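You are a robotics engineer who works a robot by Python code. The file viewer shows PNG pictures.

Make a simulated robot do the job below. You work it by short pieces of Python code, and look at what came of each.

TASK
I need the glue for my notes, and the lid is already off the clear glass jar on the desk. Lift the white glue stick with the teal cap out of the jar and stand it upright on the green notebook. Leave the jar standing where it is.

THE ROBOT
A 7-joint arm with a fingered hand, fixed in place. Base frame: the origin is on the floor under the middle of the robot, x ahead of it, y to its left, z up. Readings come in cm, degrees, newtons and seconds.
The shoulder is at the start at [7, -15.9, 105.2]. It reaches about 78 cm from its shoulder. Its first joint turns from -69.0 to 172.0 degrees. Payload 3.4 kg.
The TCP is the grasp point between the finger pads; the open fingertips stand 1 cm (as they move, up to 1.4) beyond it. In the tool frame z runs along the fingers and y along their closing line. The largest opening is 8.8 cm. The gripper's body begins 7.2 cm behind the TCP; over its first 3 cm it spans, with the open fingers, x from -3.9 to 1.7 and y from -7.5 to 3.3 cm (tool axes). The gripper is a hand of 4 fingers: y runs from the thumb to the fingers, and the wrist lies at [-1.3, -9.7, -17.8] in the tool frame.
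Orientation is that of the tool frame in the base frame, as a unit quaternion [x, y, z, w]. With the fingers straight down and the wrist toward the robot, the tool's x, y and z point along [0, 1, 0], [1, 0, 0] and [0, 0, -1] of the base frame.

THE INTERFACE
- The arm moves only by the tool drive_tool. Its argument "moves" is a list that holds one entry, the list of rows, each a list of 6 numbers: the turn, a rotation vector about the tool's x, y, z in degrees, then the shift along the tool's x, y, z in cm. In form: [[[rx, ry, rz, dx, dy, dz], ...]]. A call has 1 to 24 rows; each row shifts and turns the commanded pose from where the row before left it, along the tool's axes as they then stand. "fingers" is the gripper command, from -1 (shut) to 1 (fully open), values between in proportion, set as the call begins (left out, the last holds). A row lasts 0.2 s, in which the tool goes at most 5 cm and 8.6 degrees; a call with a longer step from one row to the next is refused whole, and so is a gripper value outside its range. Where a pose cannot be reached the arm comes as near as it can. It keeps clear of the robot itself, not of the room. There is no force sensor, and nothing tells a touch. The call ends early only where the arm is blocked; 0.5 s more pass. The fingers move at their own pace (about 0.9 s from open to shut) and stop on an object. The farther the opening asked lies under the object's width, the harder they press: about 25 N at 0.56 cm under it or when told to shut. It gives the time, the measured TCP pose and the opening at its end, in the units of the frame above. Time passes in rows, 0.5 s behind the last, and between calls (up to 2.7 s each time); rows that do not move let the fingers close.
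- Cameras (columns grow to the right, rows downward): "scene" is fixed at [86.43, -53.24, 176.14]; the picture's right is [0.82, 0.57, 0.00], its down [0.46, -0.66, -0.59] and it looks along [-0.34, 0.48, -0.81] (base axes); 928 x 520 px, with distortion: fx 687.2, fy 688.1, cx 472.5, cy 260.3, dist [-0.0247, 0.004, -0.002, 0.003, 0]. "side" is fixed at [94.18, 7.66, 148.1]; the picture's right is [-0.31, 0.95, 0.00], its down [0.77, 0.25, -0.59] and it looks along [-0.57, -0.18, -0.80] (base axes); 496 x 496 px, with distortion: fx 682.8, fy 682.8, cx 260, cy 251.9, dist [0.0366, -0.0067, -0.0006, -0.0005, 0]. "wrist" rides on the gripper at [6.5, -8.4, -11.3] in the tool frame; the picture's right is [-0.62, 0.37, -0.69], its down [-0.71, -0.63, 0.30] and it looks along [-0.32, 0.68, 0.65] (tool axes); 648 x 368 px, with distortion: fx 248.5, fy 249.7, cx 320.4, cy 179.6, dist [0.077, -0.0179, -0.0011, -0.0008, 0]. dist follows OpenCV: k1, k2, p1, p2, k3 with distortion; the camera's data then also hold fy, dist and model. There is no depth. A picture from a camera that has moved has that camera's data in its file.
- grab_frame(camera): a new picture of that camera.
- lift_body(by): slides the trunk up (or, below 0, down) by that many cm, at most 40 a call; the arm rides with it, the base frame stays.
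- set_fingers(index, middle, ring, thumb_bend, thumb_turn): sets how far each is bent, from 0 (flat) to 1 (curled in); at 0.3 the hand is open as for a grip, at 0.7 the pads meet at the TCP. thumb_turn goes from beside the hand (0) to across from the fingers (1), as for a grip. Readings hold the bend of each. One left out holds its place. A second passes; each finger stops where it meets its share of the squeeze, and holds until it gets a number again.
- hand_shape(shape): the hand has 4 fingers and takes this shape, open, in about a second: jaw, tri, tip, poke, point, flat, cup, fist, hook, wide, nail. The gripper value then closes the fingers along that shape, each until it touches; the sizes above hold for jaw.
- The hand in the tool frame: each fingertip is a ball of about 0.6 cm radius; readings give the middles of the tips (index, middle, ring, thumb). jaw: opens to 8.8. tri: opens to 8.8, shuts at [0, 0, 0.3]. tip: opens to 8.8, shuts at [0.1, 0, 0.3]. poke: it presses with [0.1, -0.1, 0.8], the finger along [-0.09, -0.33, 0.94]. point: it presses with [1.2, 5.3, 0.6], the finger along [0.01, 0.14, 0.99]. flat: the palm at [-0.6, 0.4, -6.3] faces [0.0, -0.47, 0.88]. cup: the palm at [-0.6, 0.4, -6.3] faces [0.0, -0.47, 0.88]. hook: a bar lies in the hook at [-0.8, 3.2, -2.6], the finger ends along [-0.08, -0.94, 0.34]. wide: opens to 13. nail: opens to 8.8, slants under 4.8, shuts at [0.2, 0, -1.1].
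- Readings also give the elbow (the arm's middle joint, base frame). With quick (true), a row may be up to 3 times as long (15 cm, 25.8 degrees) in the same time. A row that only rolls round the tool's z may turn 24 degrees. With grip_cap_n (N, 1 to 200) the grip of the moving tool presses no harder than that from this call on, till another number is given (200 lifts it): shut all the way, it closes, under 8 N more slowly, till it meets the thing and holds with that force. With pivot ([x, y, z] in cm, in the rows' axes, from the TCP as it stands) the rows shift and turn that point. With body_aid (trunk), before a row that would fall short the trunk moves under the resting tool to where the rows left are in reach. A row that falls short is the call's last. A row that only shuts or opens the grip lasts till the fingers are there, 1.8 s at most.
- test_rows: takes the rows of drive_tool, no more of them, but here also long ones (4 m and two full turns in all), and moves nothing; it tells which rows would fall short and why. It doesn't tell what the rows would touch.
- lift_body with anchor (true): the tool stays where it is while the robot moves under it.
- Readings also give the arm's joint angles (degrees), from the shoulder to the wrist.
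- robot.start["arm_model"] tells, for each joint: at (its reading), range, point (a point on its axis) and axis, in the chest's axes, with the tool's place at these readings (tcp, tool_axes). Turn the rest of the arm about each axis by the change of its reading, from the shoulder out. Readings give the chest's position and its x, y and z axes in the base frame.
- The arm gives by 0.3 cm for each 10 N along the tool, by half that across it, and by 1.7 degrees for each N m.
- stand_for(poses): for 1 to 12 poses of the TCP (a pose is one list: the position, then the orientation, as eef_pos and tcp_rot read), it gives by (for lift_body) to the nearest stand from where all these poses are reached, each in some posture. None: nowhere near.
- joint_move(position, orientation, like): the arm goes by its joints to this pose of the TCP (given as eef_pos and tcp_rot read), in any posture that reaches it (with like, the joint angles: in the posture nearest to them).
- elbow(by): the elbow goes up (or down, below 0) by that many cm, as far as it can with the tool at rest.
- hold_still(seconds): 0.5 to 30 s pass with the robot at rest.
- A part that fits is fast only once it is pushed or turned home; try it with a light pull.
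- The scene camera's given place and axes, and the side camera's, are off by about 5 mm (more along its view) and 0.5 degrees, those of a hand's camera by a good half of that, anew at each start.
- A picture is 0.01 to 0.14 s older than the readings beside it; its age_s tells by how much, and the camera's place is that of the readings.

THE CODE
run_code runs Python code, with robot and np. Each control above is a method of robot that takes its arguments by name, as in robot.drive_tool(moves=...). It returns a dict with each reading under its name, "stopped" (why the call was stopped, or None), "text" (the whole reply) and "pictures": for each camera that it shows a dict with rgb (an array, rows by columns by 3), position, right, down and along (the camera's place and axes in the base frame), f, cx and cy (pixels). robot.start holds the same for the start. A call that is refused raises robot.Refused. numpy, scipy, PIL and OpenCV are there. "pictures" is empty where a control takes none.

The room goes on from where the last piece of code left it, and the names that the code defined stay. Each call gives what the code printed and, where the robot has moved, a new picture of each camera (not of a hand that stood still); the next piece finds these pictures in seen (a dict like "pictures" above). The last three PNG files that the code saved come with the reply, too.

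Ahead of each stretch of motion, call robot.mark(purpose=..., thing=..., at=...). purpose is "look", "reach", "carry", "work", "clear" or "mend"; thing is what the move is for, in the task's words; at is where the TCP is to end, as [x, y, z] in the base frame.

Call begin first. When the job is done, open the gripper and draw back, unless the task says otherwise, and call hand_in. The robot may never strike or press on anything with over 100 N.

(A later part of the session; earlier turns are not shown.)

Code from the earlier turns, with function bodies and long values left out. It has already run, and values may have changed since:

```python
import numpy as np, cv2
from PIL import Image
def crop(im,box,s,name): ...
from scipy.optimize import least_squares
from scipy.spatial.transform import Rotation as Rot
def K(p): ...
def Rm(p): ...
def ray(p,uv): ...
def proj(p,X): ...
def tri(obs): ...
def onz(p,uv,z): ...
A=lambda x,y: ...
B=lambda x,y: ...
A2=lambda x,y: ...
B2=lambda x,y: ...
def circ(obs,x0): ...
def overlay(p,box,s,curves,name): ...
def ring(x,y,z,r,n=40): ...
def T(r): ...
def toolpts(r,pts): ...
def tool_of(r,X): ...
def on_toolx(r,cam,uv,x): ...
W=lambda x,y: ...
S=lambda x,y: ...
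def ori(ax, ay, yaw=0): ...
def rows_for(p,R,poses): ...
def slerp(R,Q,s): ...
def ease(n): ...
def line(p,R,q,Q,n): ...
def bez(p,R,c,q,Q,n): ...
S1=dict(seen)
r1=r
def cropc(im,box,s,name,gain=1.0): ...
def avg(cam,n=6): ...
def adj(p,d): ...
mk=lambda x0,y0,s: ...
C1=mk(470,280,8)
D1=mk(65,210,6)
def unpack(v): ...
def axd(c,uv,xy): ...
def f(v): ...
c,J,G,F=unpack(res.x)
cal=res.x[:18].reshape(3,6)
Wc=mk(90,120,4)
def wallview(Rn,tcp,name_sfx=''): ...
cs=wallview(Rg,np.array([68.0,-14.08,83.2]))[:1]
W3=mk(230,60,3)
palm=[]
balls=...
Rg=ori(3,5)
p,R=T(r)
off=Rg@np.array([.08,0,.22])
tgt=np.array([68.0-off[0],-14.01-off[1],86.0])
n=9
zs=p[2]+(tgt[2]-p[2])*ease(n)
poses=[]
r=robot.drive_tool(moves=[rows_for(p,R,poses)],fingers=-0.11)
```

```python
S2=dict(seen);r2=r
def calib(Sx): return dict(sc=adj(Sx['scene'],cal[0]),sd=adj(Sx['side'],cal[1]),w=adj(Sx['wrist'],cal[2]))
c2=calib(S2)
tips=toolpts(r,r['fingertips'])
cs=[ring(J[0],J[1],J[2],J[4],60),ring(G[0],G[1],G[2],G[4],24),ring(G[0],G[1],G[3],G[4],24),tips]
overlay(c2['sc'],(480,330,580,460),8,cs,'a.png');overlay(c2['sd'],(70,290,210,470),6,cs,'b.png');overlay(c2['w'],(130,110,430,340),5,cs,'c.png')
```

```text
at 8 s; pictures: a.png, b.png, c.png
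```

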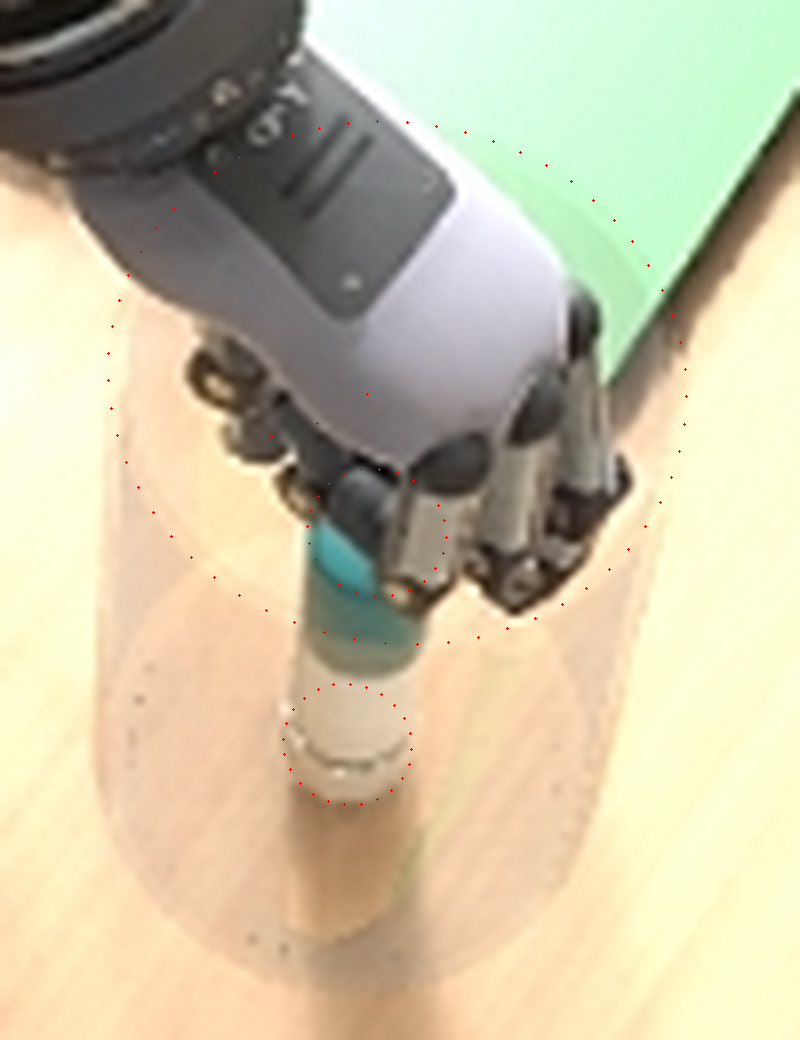

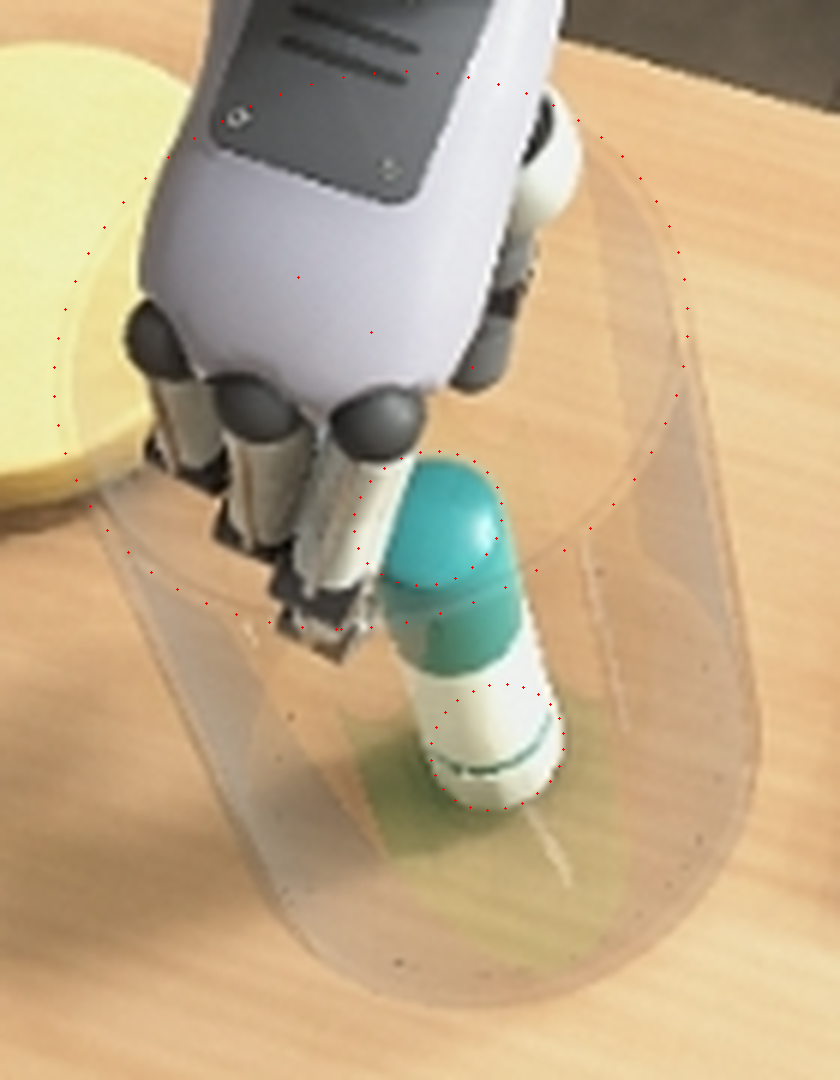

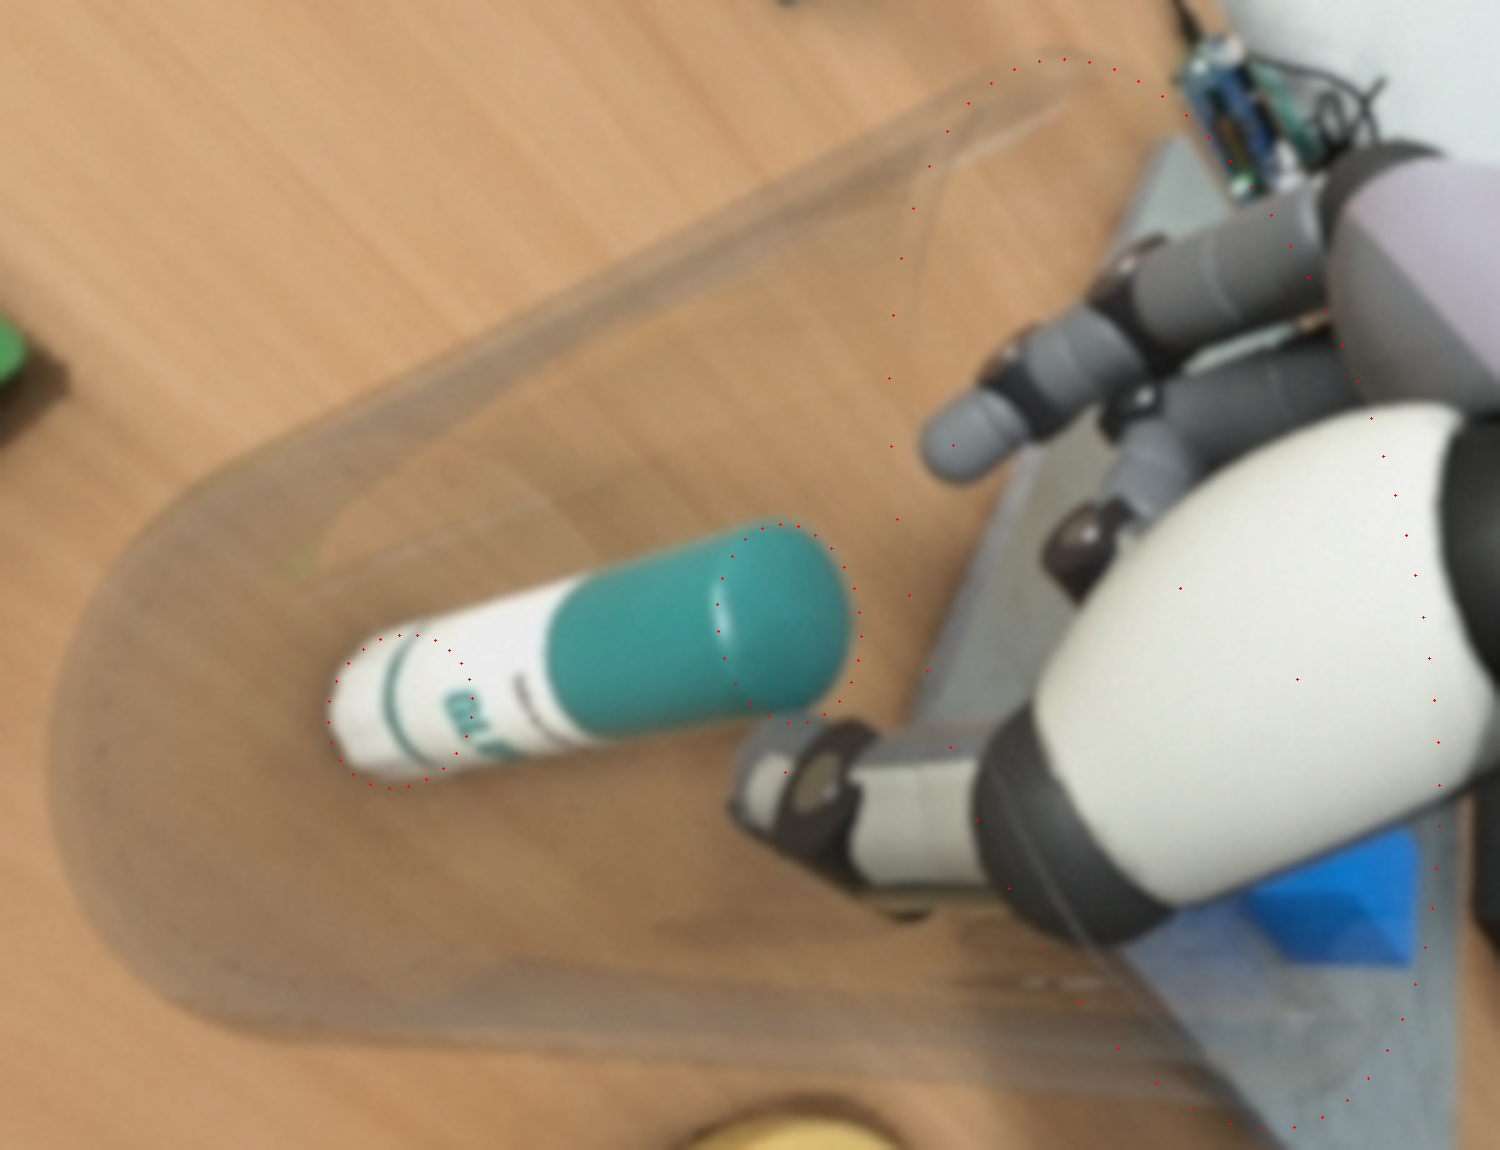

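```python
p,R=T(r)
tgt=p+np.array([-0.13,0.0,-2.55])
robot.mark(purpose="reach",thing="white glue stick with the teal cap",at=tgt.round(2).tolist())
r=robot.drive_tool(moves=[rows_for(p,R,line(p,R,tgt,R,4))]);print(r['text'])
if r['stopped'] is None and np.linalg.norm(np.array(r['eef_pos'])-tgt)<0.4:
    r=robot.drive_tool(moves=[[[0,0,0,0,0,0]]],fingers=-1,grip_cap_n=7);print(r['text'])
print(toolpts(r,r['fingertips']).round(2))
```

```text
clock: 8.9
eef_pos: [67.96, -13.94, 83.38]
tcp_rot: [0.709, 0.703, -0.012, 0.05]
grip_width: 3.97
shape: tip
bend: [0.52, 0.93, 0.95, 0.52, 1.0]
fingertips: [[-0.05, 2.67, 0.33], [-0.74, -0.35, -3.99], [-2.06, -0.55, -4.57], [0.13, -2.64, 0.12]]
joint angles: [107.5, 25.0, 48.2, 68.9, 80.0, 39.3, -124.4]
elbow: [32.83, -25.51, 111.22]
joints allow a turn about the tool's z of: [70.0, -20.0]
trunk travel left (down, up): [-67.5, 16.5]
chest position: [0.1, -0.11, 105.16]
chest axes: [[1.0, 0.0, -0.0013], [0.0, 1.0, 0.001], [0.0013, -0.001, 1.0]]
clock: 10.7
eef_pos: [67.95, -13.97, 83.39]
tcp_rot: [0.709, 0.703, -0.012, 0.051]
grip_width: 2.1
shape: tip
bend: [0.6, 0.97, 0.98, 0.61, 1.0]
fingertips: [[-0.01, 1.63, 0.34], [-0.72, -0.31, -4.56], [-2.12, -0.68, -5.16], [-0.01, -1.69, 0.21]]
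joint angles: [107.6, 25.0, 48.1, 69.0, 79.8, 39.2, -124.1]
elbow: [32.67, -25.72, 111.44]
joints allow a turn about the tool's z of: [70.0, -20.0]
trunk travel left (down, up): [-67.5, 16.5]
chest position: [0.08, -0.12, 105.16]
chest axes: [[1.0, 0.0, -0.0011], [0.0, 1.0, 0.001], [0.0011, -0.001, 1.0]]
[[ 69.6  -14.02  83.14]
 [ 67.38 -14.28  87.97]
 [ 66.97 -15.62  88.67]
 [ 66.27 -13.99  83.09]]
at 11 s; pictures: scene, wrist, side
```

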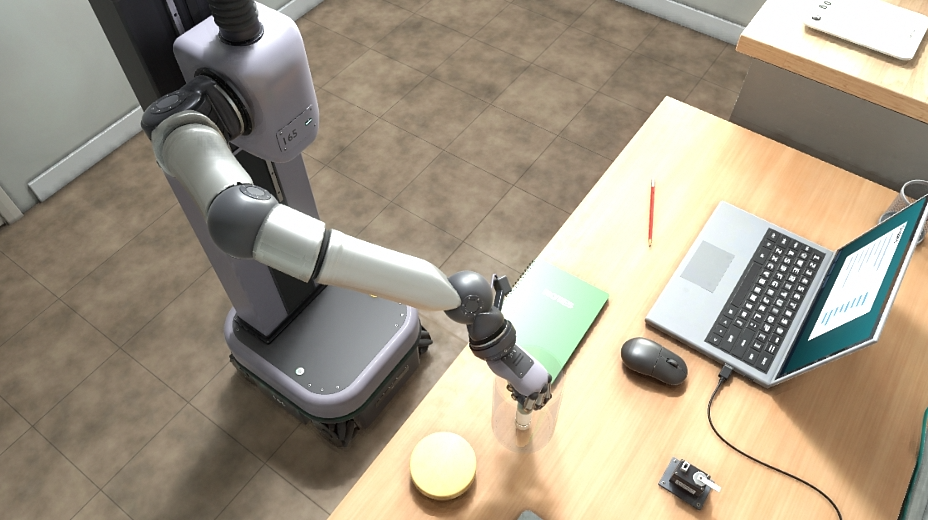

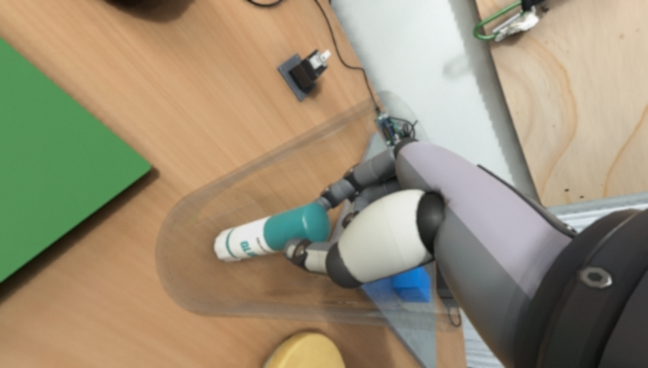

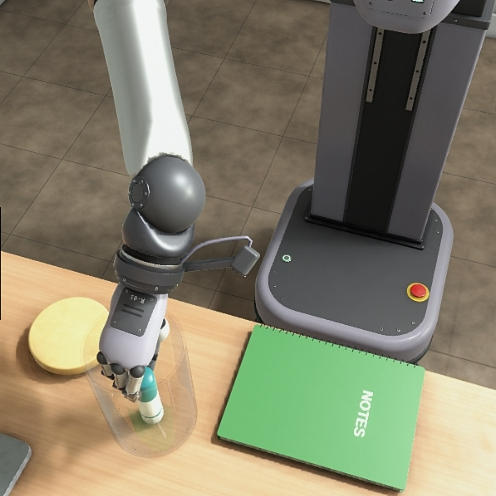

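```python
S3=dict(seen);r3=r;c3=calib(S3)
tips=toolpts(r,r['fingertips'])
cs=[ring(J[0],J[1],J[2],J[4],60),ring(G[0],G[1],G[2],G[4],24),ring(G[0],G[1],G[3],G[4],24),tips]
overlay(c3['sc'],(480,330,580,460),8,cs,'a.png');overlay(c3['sd'],(70,290,210,470),6,cs,'b.png');overlay(c3['w'],(190,140,410,310),6,cs,'c.png')
```

```text
at 11 s; pictures: a.png, b.png, c.png
```

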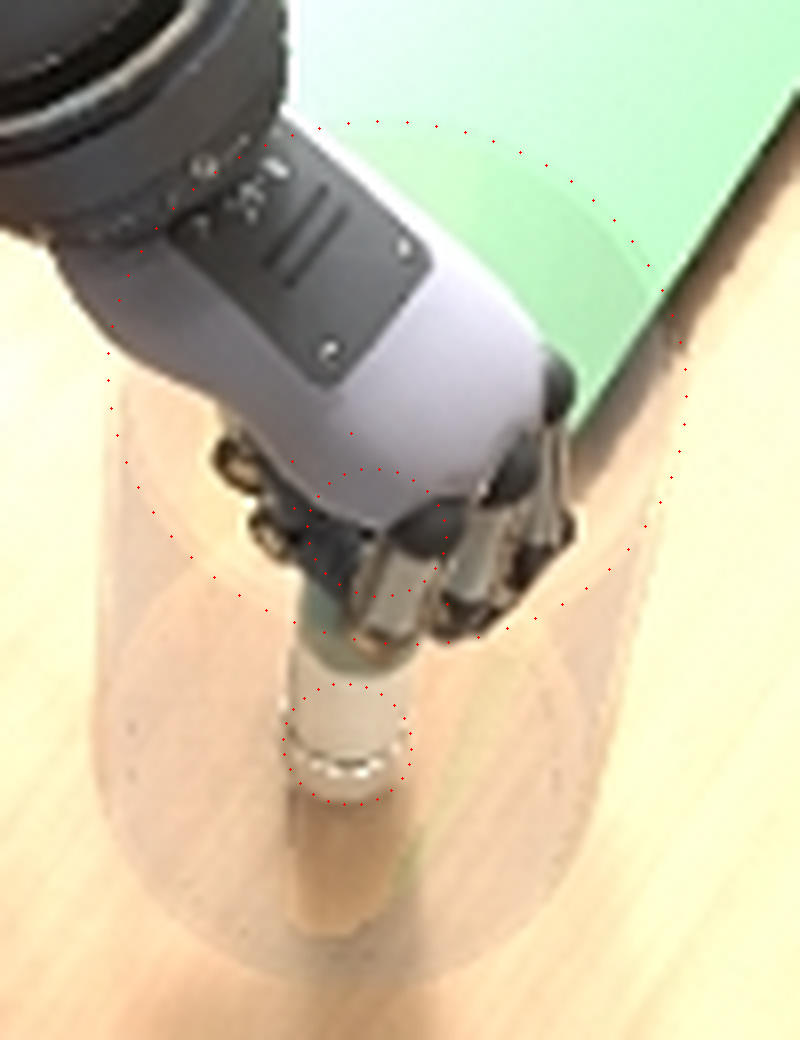

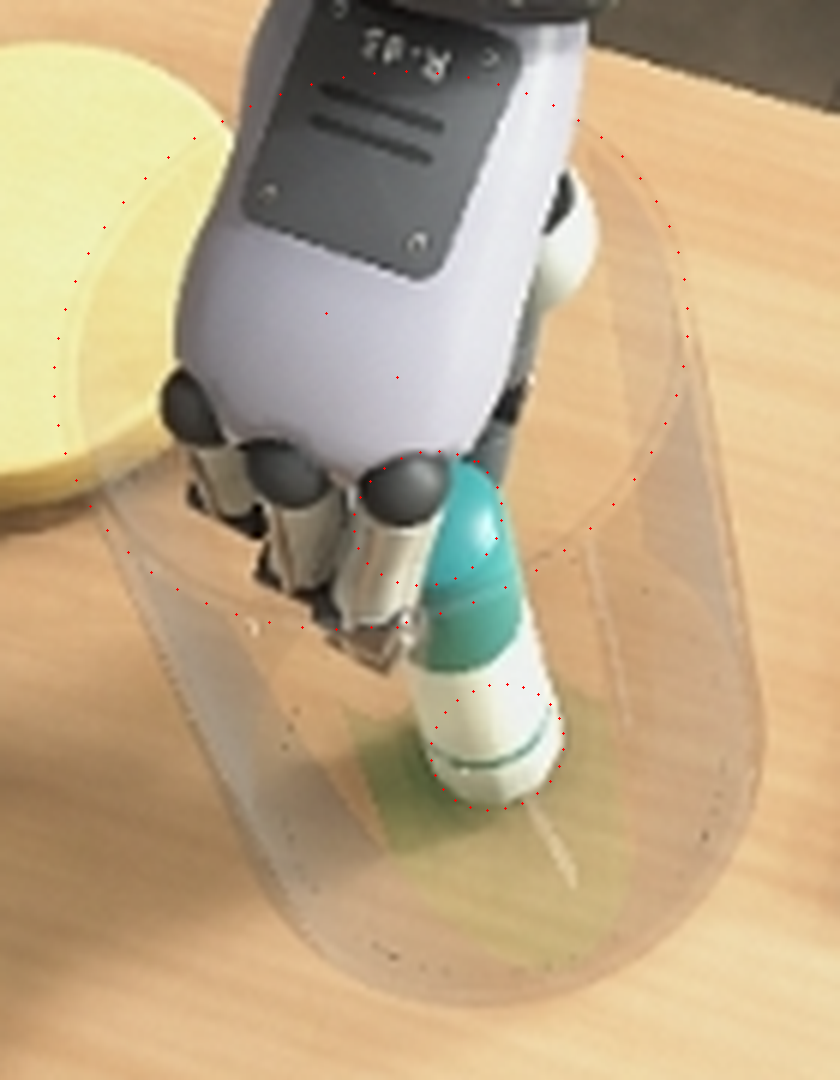

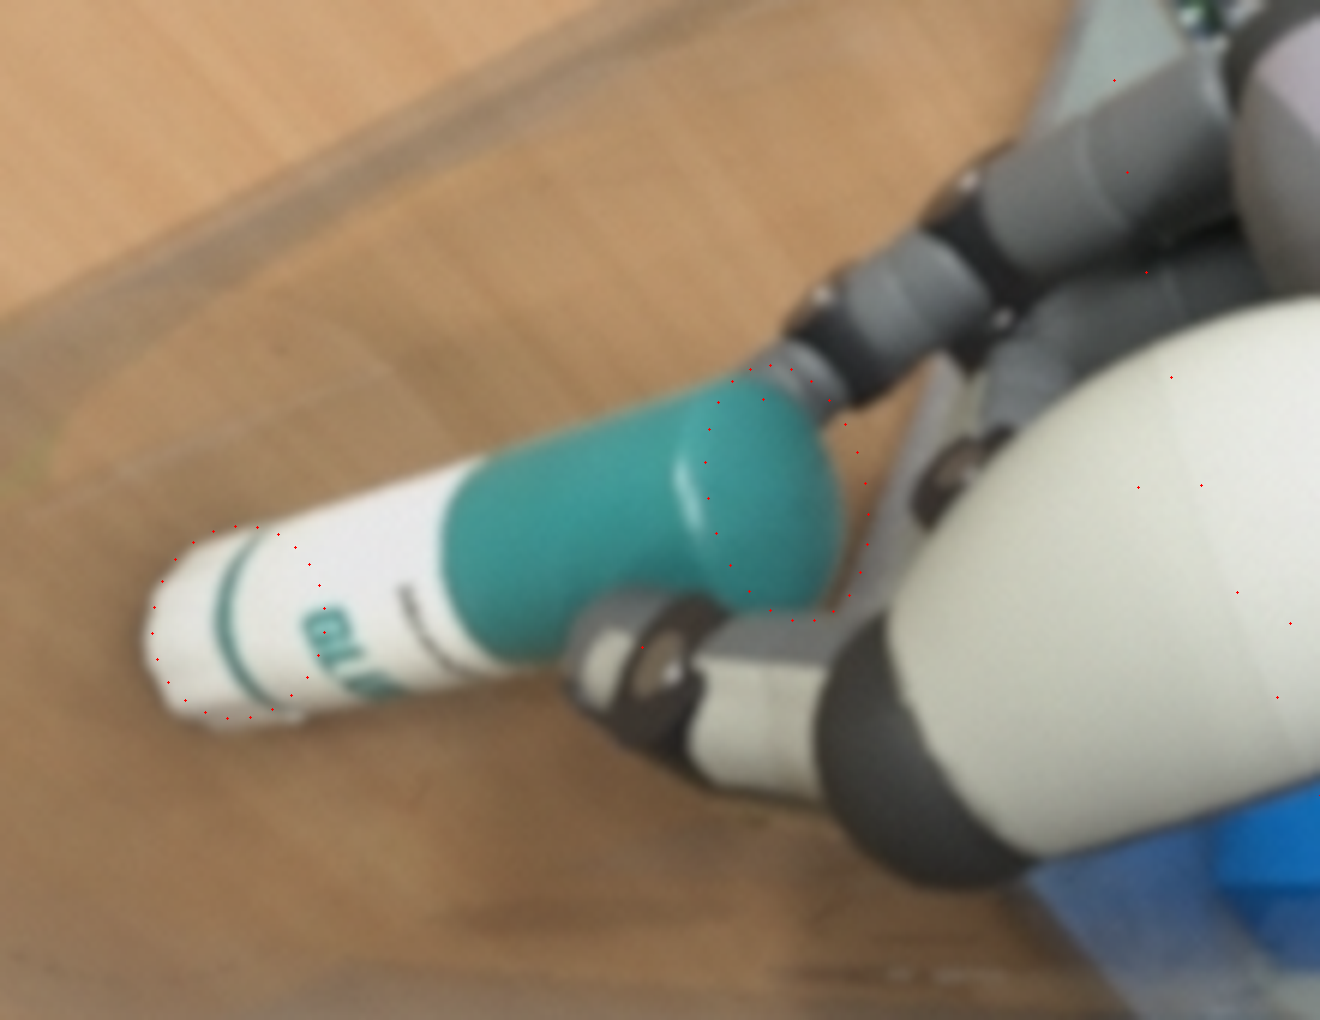

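```python
p,R=T(r)
tgt=np.array([p[0]+0.05,p[1],102.0])
robot.mark(purpose="carry",thing="white glue stick with the teal cap",at=tgt.round(2).tolist())
t=np.arange(1,15)/14;s=0.15*t+0.85*(0.5-0.5*np.cos(np.pi*t))
r=robot.drive_tool(moves=[rows_for(p,R,[(p+(tgt-p)*k,R) for k in s])]);print(r['text'])
```

```text
clock: 14.0
eef_pos: [68.0, -14.2, 101.99]
tcp_rot: [0.709, 0.703, -0.012, 0.051]
grip_width: 2.04
shape: tip
bend: [0.61, 1.0, 1.0, 0.61, 1.0]
fingertips: [[-0.01, 1.63, 0.34], [-0.72, -0.21, -4.91], [-2.13, -0.36, -5.47], [-0.04, -1.73, 0.13]]
joint angles: [121.6, 24.6, 58.1, 60.9, 97.0, 57.8, -145.3]
elbow: [30.23, -25.29, 117.82]
joints allow a turn about the tool's z of: [60.0, -10.0]
trunk travel left (down, up): [-67.5, 16.5]
chest position: [0.08, -0.12, 105.16]
chest axes: [[1.0, 0.0, -0.0011], [0.0, 1.0, 0.001], [0.0011, -0.001, 1.0]]
at 14 s; pictures: scene, wrist, side
```

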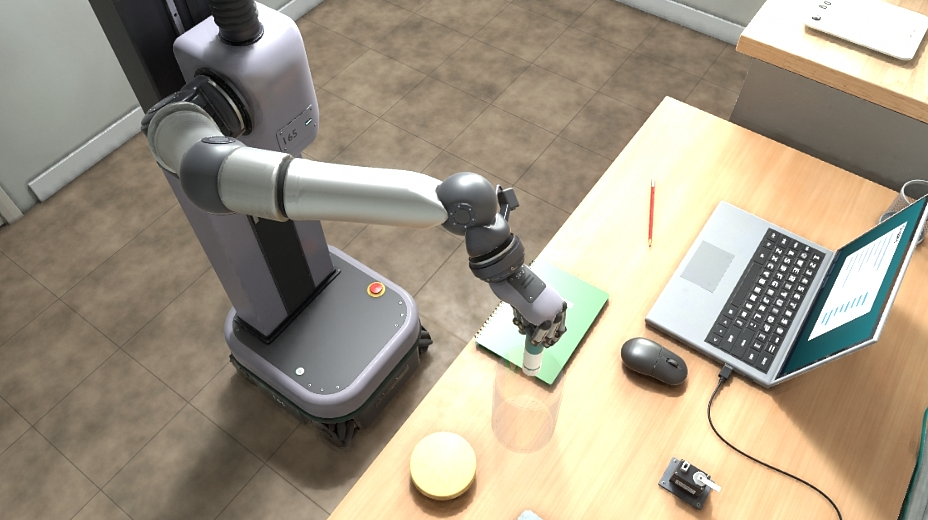

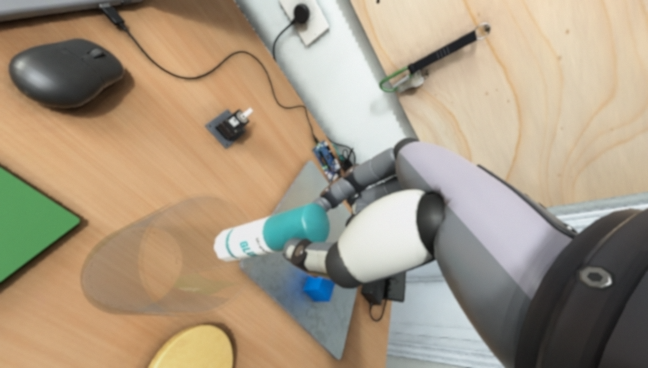

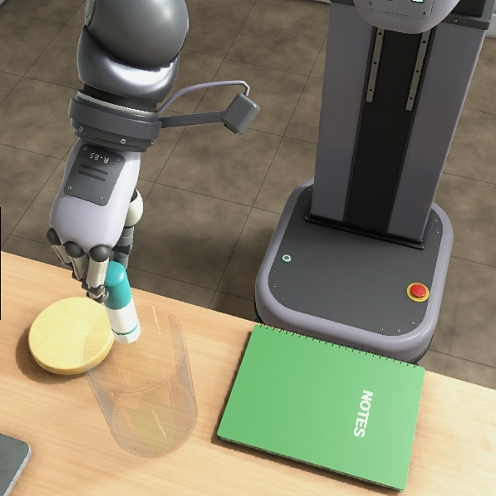

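```python
S4=dict(seen);r4=r
p,R=T(r)
tgt=np.array([61.0,4.0,85.4])
robot.mark(purpose="carry",thing="white glue stick with the teal cap",at=[61.0,4.0,83.9])
rows=rows_for(p,R,bez(p,R,[61,4,103],tgt,R,18))
t=robot.test_rows(moves=[rows]);print(t['text'])
if 'every row is in reach' in t['text']:
    r=robot.drive_tool(moves=[rows]);print(r['text'])
```

```text
every row is in reach
fingertips at the last pose, as now bent (base frame): [[62.5, 4.0, 85.2], [60.4, 3.8, 90.3], [60.2, 2.5, 91.1], [59.2, 4.0, 85.1]]
clock: 18.1
eef_pos: [60.84, 3.99, 85.36]
tcp_rot: [0.707, 0.705, -0.012, 0.051]
grip_width: 0.02
shape: tip
bend: [0.67, 0.97, 0.99, 0.7, 1.0]
fingertips: [[0.11, 0.34, 0.42], [-0.69, -0.35, -4.56], [-2.14, -0.53, -5.11], [-0.06, -0.34, 0.25]]
joint angles: [114.4, 5.0, 49.7, 79.1, 78.0, 51.2, -98.4]
elbow: [33.13, -16.32, 115.43]
joints allow a turn about the tool's z of: [70.0, -40.0]
trunk travel left (down, up): [-67.5, 16.5]
chest position: [0.07, -0.06, 105.16]
chest axes: [[1.0, 0.0, -0.001], [0.0, 1.0, 0.0005], [0.001, -0.0005, 1.0]]
at 18 s; pictures: scene, wrist, side
```

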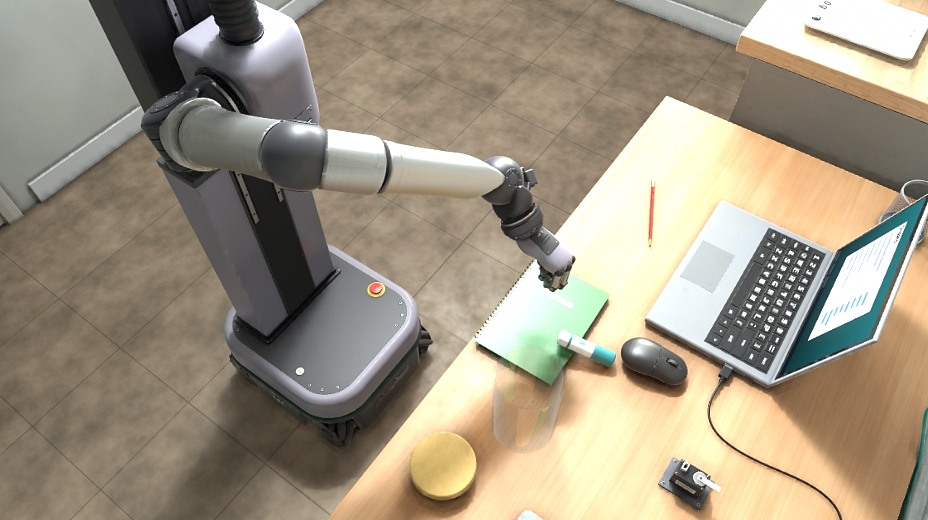

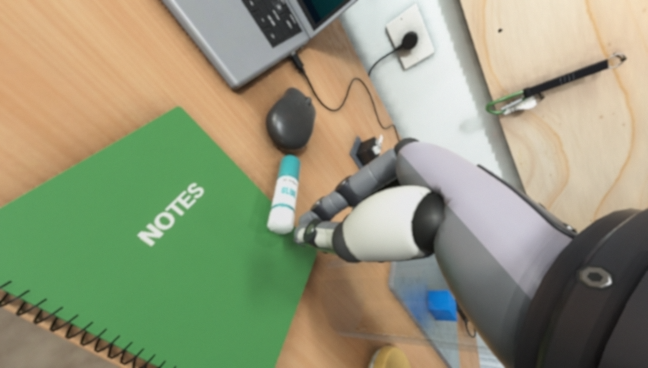

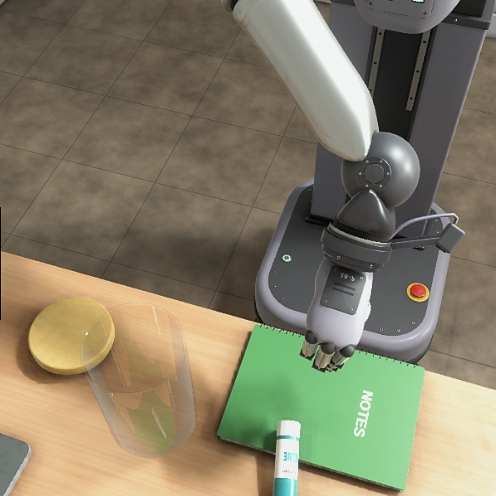

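```python
S5=dict(seen);r5=r
S6={k:robot.grab_frame(camera=k)['pictures'][k] for k in ('scene','side','wrist')}
c6=calib(S6)
for k in S6: print(k,np.abs(S6[k]['rgb'].astype(int)-S5[k]['rgb']).max())
cropc(S6['scene']['rgb'],(540,310,700,400),8,'a.png');cropc(S6['side']['rgb'],(240,400,340,496),8,'b.png');cropc(S6['wrist']['rgb'],(220,80,360,260),6,'c.png')
```

```text
scene 105
side 133
wrist 46
at 18 s; pictures: a.png, b.png, c.png
```

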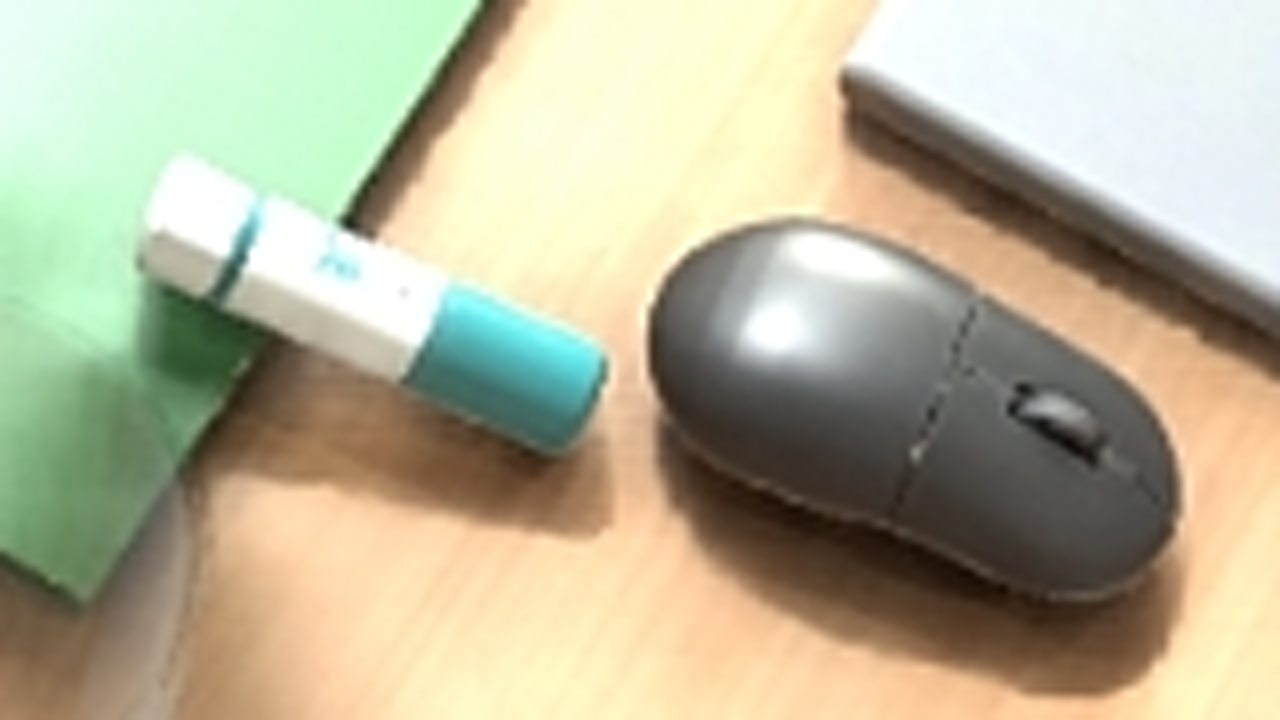

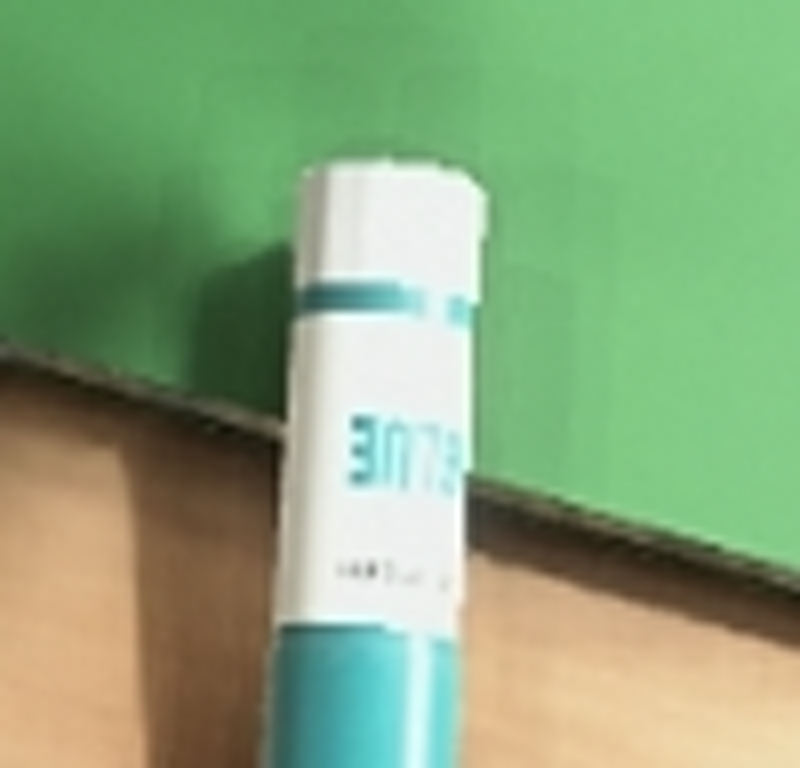

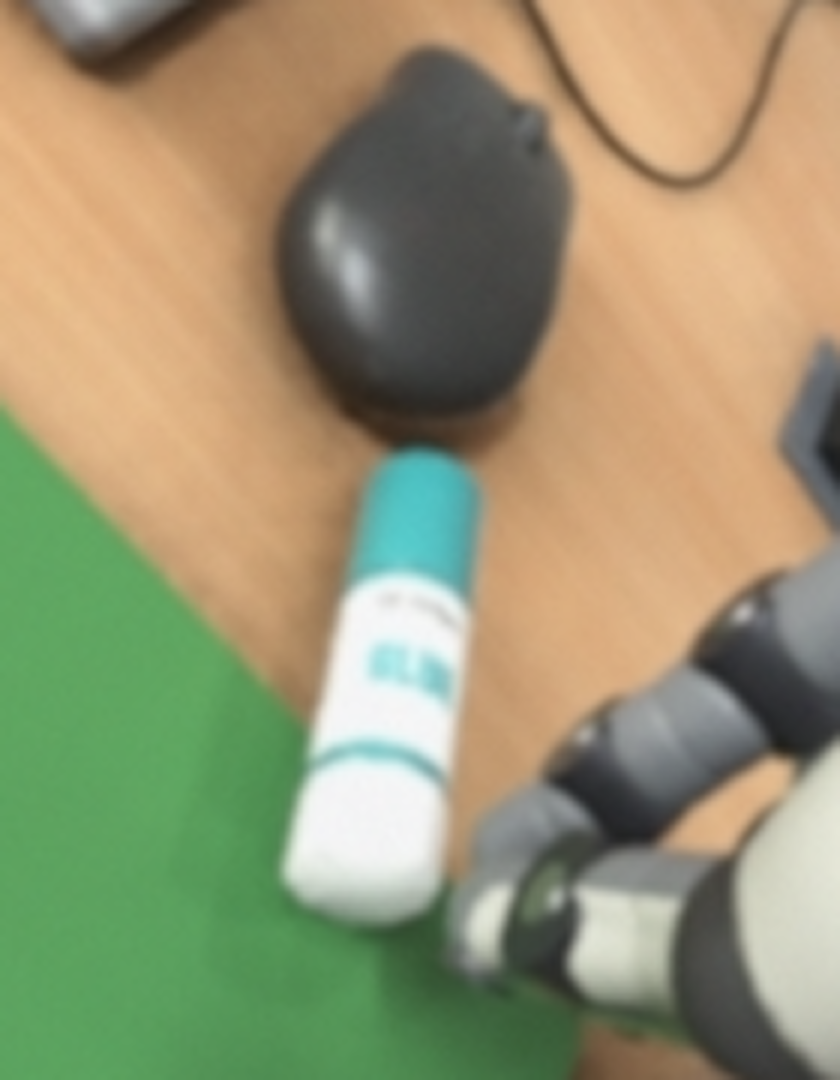

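```python
def tealc(im,box):
    a=im[box[1]:box[3],box[0]:box[2]].astype(int);m=(a[...,2]-a[...,0]>45)&(a[...,2]>0.85*a[...,1]);ys,xs=np.nonzero(m);return len(xs),round(xs.mean()+box[0],2),round(ys.mean()+box[1],2)
S7={k:robot.grab_frame(camera=k)['pictures'][k] for k in ('scene','side','wrist')}
for Sx in (S5,S6,S7): print(tealc(Sx['scene']['rgb'],(585,335,625,375)),tealc(Sx['side']['rgb'],(260,470,310,496)),tealc(Sx['wrist']['rgb'],(270,150,310,180)))
E=mk(540,310,8);Fd=mk(240,400,8);Gw=mk(220,80,6)
sil=[('sc',E(*u)) for u in [(200,158),(270,196),(450,281),(590,345),(150,275),(230,310),(402,383),(540,452)]]+[('sd',Fd(*u)) for u in [(298,200),(287,400),(273,640),(266,750),(487,220),(470,420),(461,650),(455,750)]]+[('w',Gw(*u)) for u in [(362,500),(345,590),(306,760),(285,860),(482,510),(472,610),(449,780),(443,860)]]
def rayax(cam,uv,a,u):
    o,d=ray(cam,uv);n=np.cross(d,u);n/=np.linalg.norm(n);return abs((a-o)@n)
def udir(yaw,pit): y,pp=np.radians([yaw,pit]);return np.array([np.cos(y)*np.cos(pp),np.sin(y)*np.cos(pp),np.sin(pp)])
def ff(v): return [rayax(c6[k],uv,np.array([70,v[0],v[1]]),udir(v[2],v[3]))-v[4] for k,uv in sil]
rs=least_squares(ff,[1,76,0,-5,1.2]);print(rs.x.round(2),rs.fun.round(2))
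a0=np.array([70,rs.x[0],rs.x[1]]);u=udir(*rs.x[2:4])
def along(cam,uv):
    o,d=ray(cam,uv);sol=np.linalg.lstsq(np.c_[u,-d],o-a0,rcond=None)[0];return round(sol[0],2)
print('foot',along(c6['sc'],E(140,250)),along(c6['sc'],E(185,152)),along(c6['sd'],Fd(300,178)),along(c6['sd'],Fd(488,195)))
print('cap start',along(c6['sc'],E(402,383)),along(c6['sc'],E(450,281)))
print('cap end',along(c6['sc'],E(555,455)),along(c6['sc'],E(605,355)))
print('mouse near',onz(c6['sc'],E(648,340),75.3).round(1),'laptop corner',tri([(c6['sc'],E(843,72)),(c6['w'],Gw(85,50))]))
```

```text
(206, np.float64(603.78), np.float64(353.51)) (304, np.float64(285.59), np.float64(487.03)) (338, np.float64(289.45), np.float64(166.29))
(205, np.float64(603.77), np.float64(353.48)) (302, np.float64(285.61), np.float64(487.01)) (341, np.float64(289.45), np.float64(166.35))
(205, np.float64(603.77), np.float64(353.48)) (301, np.float64(285.59), np.float64(487.03)) (344, np.float64(289.49), np.float64(166.35))
[  2.37  76.08  13.13 -12.53   1.24] [ 0.1  -0.01 -0.05 -0.04  0.05  0.01 -0.11 -0.01  0.06  0.03 -0.01 -0.02  0.03 -0.05 -0.   -0.01  0.   -0.02  0.04  0.03 -0.01  0.02 -0.03  0.03]
foot -5.0 -5.0 -4.96 -4.93
cap start 1.02 1.05
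cap end 4.48 4.57
mouse near [74.8  5.4 75.3] laptop corner (array([75.09, 13.8 , 74.84]), [0.05, 0.05])
at 18 s; pictures: none, as the robot has not moved
```

```python
a=S3['wrist']['rgb'][170:290,200:380];b=S4['wrist']['rgb'][170:290,200:380]
Image.fromarray(cv2.resize(np.vstack([a,b]),None,fx=5,fy=5,interpolation=cv2.INTER_CUBIC)).save('a.png')
print(tealc(S3['wrist']['rgb'],(258,195,335,260)),tealc(S4['wrist']['rgb'],(258,195,335,260)))
xg=u.copy();yg=np.cross([0,0,-1.],xg);yg/=np.linalg.norm(yg);zg=np.cross(xg,yg)
Rp=np.c_[xg,yg,zg];print(Rp.round(3))
pg=a0+0.7*u+0.2*zg;print(pg)
def Rstand(yaw):
    z=np.array([np.cos(np.radians(yaw)),np.sin(np.radians(yaw)),0]);x=np.array([0,0,1.]);return np.c_[x,np.cross(z,x),z]
p,R=T(r)
for yaw in (15,30,45):
    path=line(p,R,pg-6*zg,Rp,12)+[(pg,Rp),(pg+[0,0,8],Rp)]+line(pg+[0,0,8],Rp,[60,4,84],Rstand(yaw),8)+[(np.array([60,4,80.7]),Rstand(yaw))]
    t=robot.test_rows(moves=[rows_for(p,R,path)]);print(yaw,t['text'])
```

```text
(1812, np.float64(296.91), np.float64(225.12)) (2026, np.float64(296.16), np.float64(225.67))
[[ 0.951  0.227 -0.211]
 [ 0.222 -0.974 -0.049]
 [-0.217  0.    -0.976]]
[70.62319027  2.51196175 75.73101533]
15 would fall short: row 6, 7, 8, 9, 10, 11, 12, 13, 14, 15, 16, 17 (row 6: the arm is stretched; short by 0.8 cm and 4.0 degrees; another posture of the arm reaches the last pose; with body_aid the robot looks for a place from which the rows are in reach)
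fingertips at the last pose, as now bent (base frame): [[60.5, 3.8, 81.0], [55.6, 3.2, 80.1], [54.9, 3.2, 78.7], [60.3, 4.4, 80.7]]
30 would fall short: row 6, 7, 8, 9, 10, 11, 12, 13, 14, 15, 16, 17 (row 6: the arm is stretched; short by 0.8 cm and 4.0 degrees; another posture of the arm reaches the last pose; with body_aid the robot looks for a place from which the rows are in reach)
fingertips at the last pose, as now bent (base frame): [[60.6, 3.9, 81.0], [56.0, 2.1, 80.1], [55.3, 1.9, 78.7], [60.2, 4.5, 80.7]]
45 would fall short: row 6, 7, 8, 9, 10, 11, 12, 13, 14, 15, 16, 17 (row 6: the arm is stretched; short by 0.8 cm and 4.0 degrees; another posture of the arm reaches the last pose; with body_aid the robot looks for a place from which the rows are in reach)
fingertips at the last pose, as now bent (base frame): [[60.6, 4.1, 81.0], [56.7, 1.1, 80.1], [56.0, 0.7, 78.7], [60.1, 4.5, 80.7]]
at 18 s; pictures: scene, wrist, side, a.png
```

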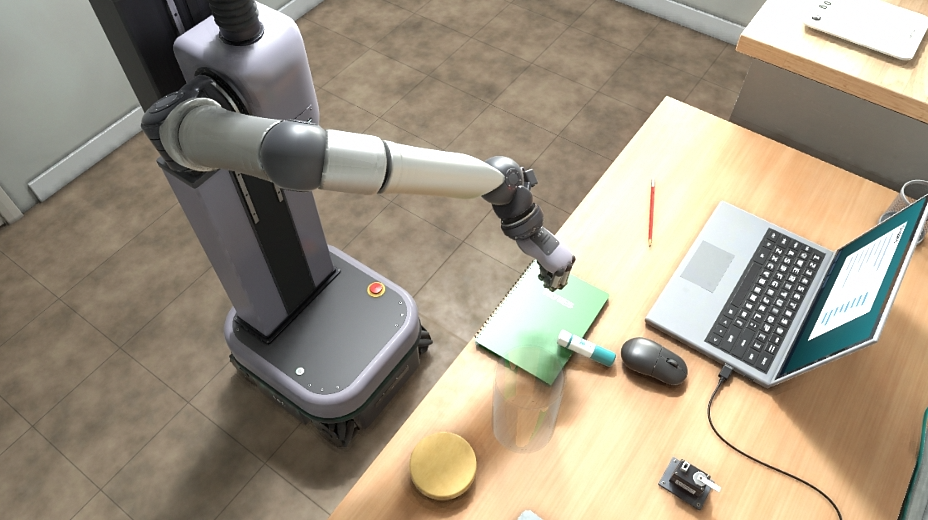

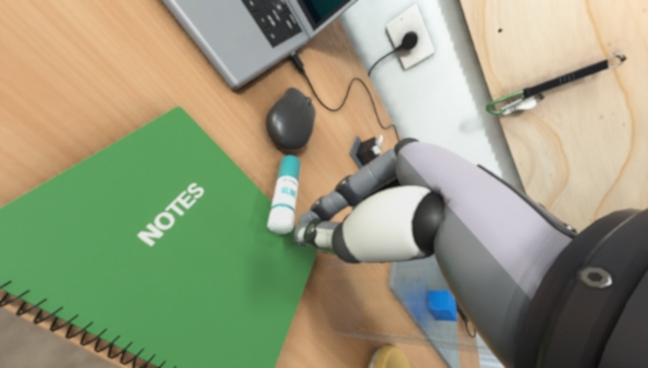

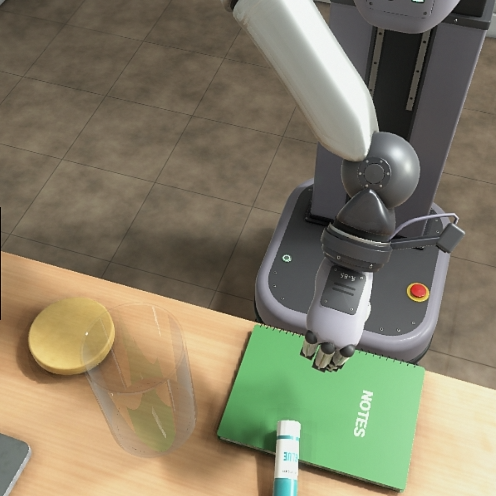

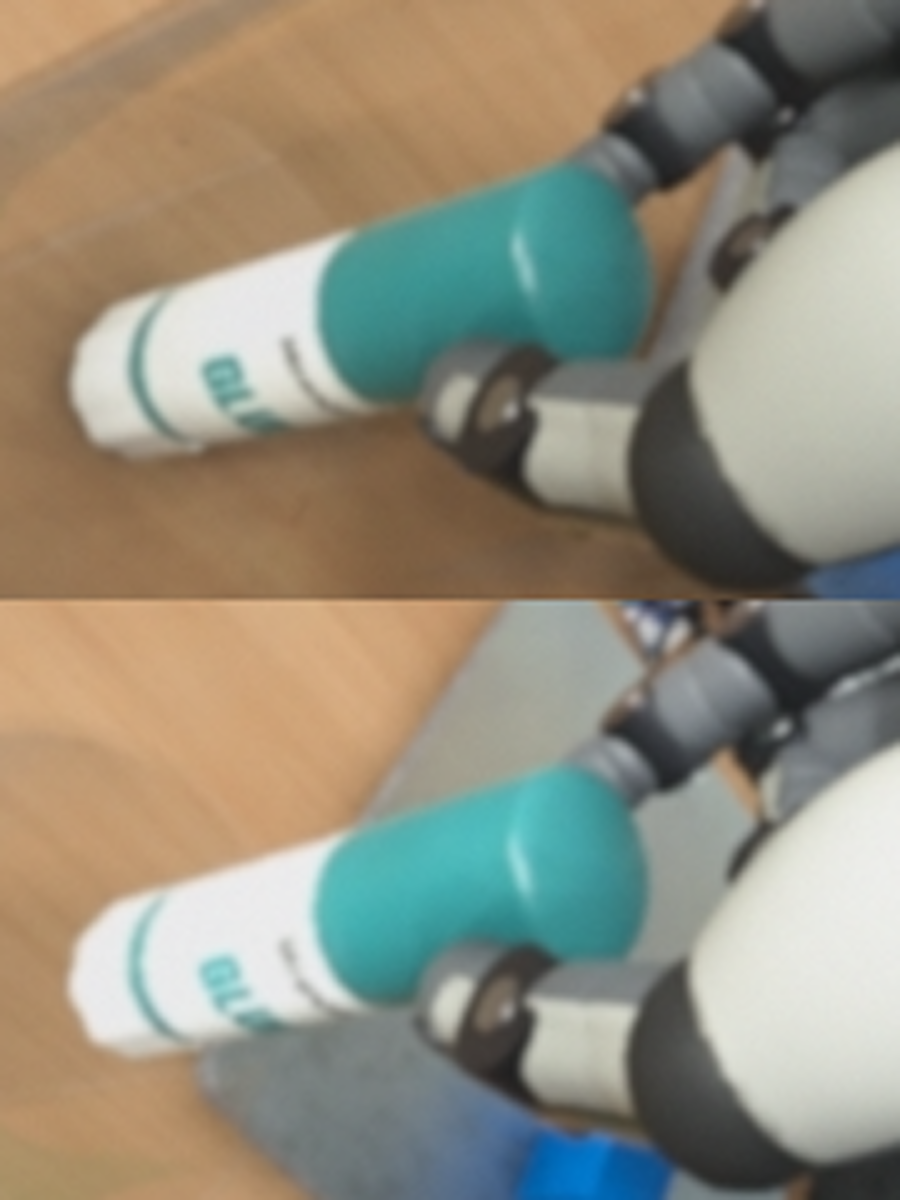

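```python
SH=np.array([7,-15.9]);WR=np.array([-1.3,-9.7,-17.8])
def grip_ori(head,tilt,roll=0):
    # tool x heads to 'head'; tilt>0: rear leans toward tool +x (the cap); roll>0: rear leans toward the fingers (+y)
    h=np.array([np.cos(np.radians(head)),np.sin(np.radians(head)),0]);z=np.array([0,0,-1.]);M=np.c_[h,np.cross(z,h),z]
    return M@Rot.from_euler('y',-tilt,degrees=True).as_matrix()@Rot.from_euler('x',roll,degrees=True).as_matrix()
def pose(p,R): return [*map(float,p),*map(float,Rot.from_matrix(R).as_quat())]
for s_ in (-3,-2.5):
  for tilt in (-14,-17,-20,-23):
    out=[]
    for roll in (0,8):
        Q=grip_ori(13.1,tilt,roll);q=a0+s_*u;w=q+Q@WR;out.append((round(float(np.linalg.norm(w[:2]-SH)),1),round(float(w[2]),1)))
    print(s_,tilt,out)
for tilt in (-17,-20,-23):
    Q=grip_ori(13.1,tilt,5);q=a0-3*u
    print(tilt,robot.stand_for(poses=[pose(q,Q),pose(q+[0,0,3]-Q[:,2]*2,Q),pose([60.5,3.5,76.2],grip_ori(70,12)),pose([60.5,3.5,80.6],grip_ori(60,-78))])['text'])
```

```text
-3 -14 [(58.5, 93.7), (57.7, 94.8)]
-3 -17 [(57.7, 93.4), (56.8, 94.5)]
-3 -20 [(56.8, 93.0), (55.9, 94.1)]
-3 -23 [(56.0, 92.6), (55.0, 93.7)]
-2.5 -14 [(59.0, 93.6), (58.2, 94.7)]
-2.5 -17 [(58.1, 93.3), (57.3, 94.4)]
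-2.5 -20 [(57.3, 92.9), (56.4, 94.0)]
-2.5 -23 [(56.5, 92.5), (55.5, 93.6)]
-17 by: None
-20 by: None
-23 by: None
at 18 s; pictures: scene, wrist, side
```

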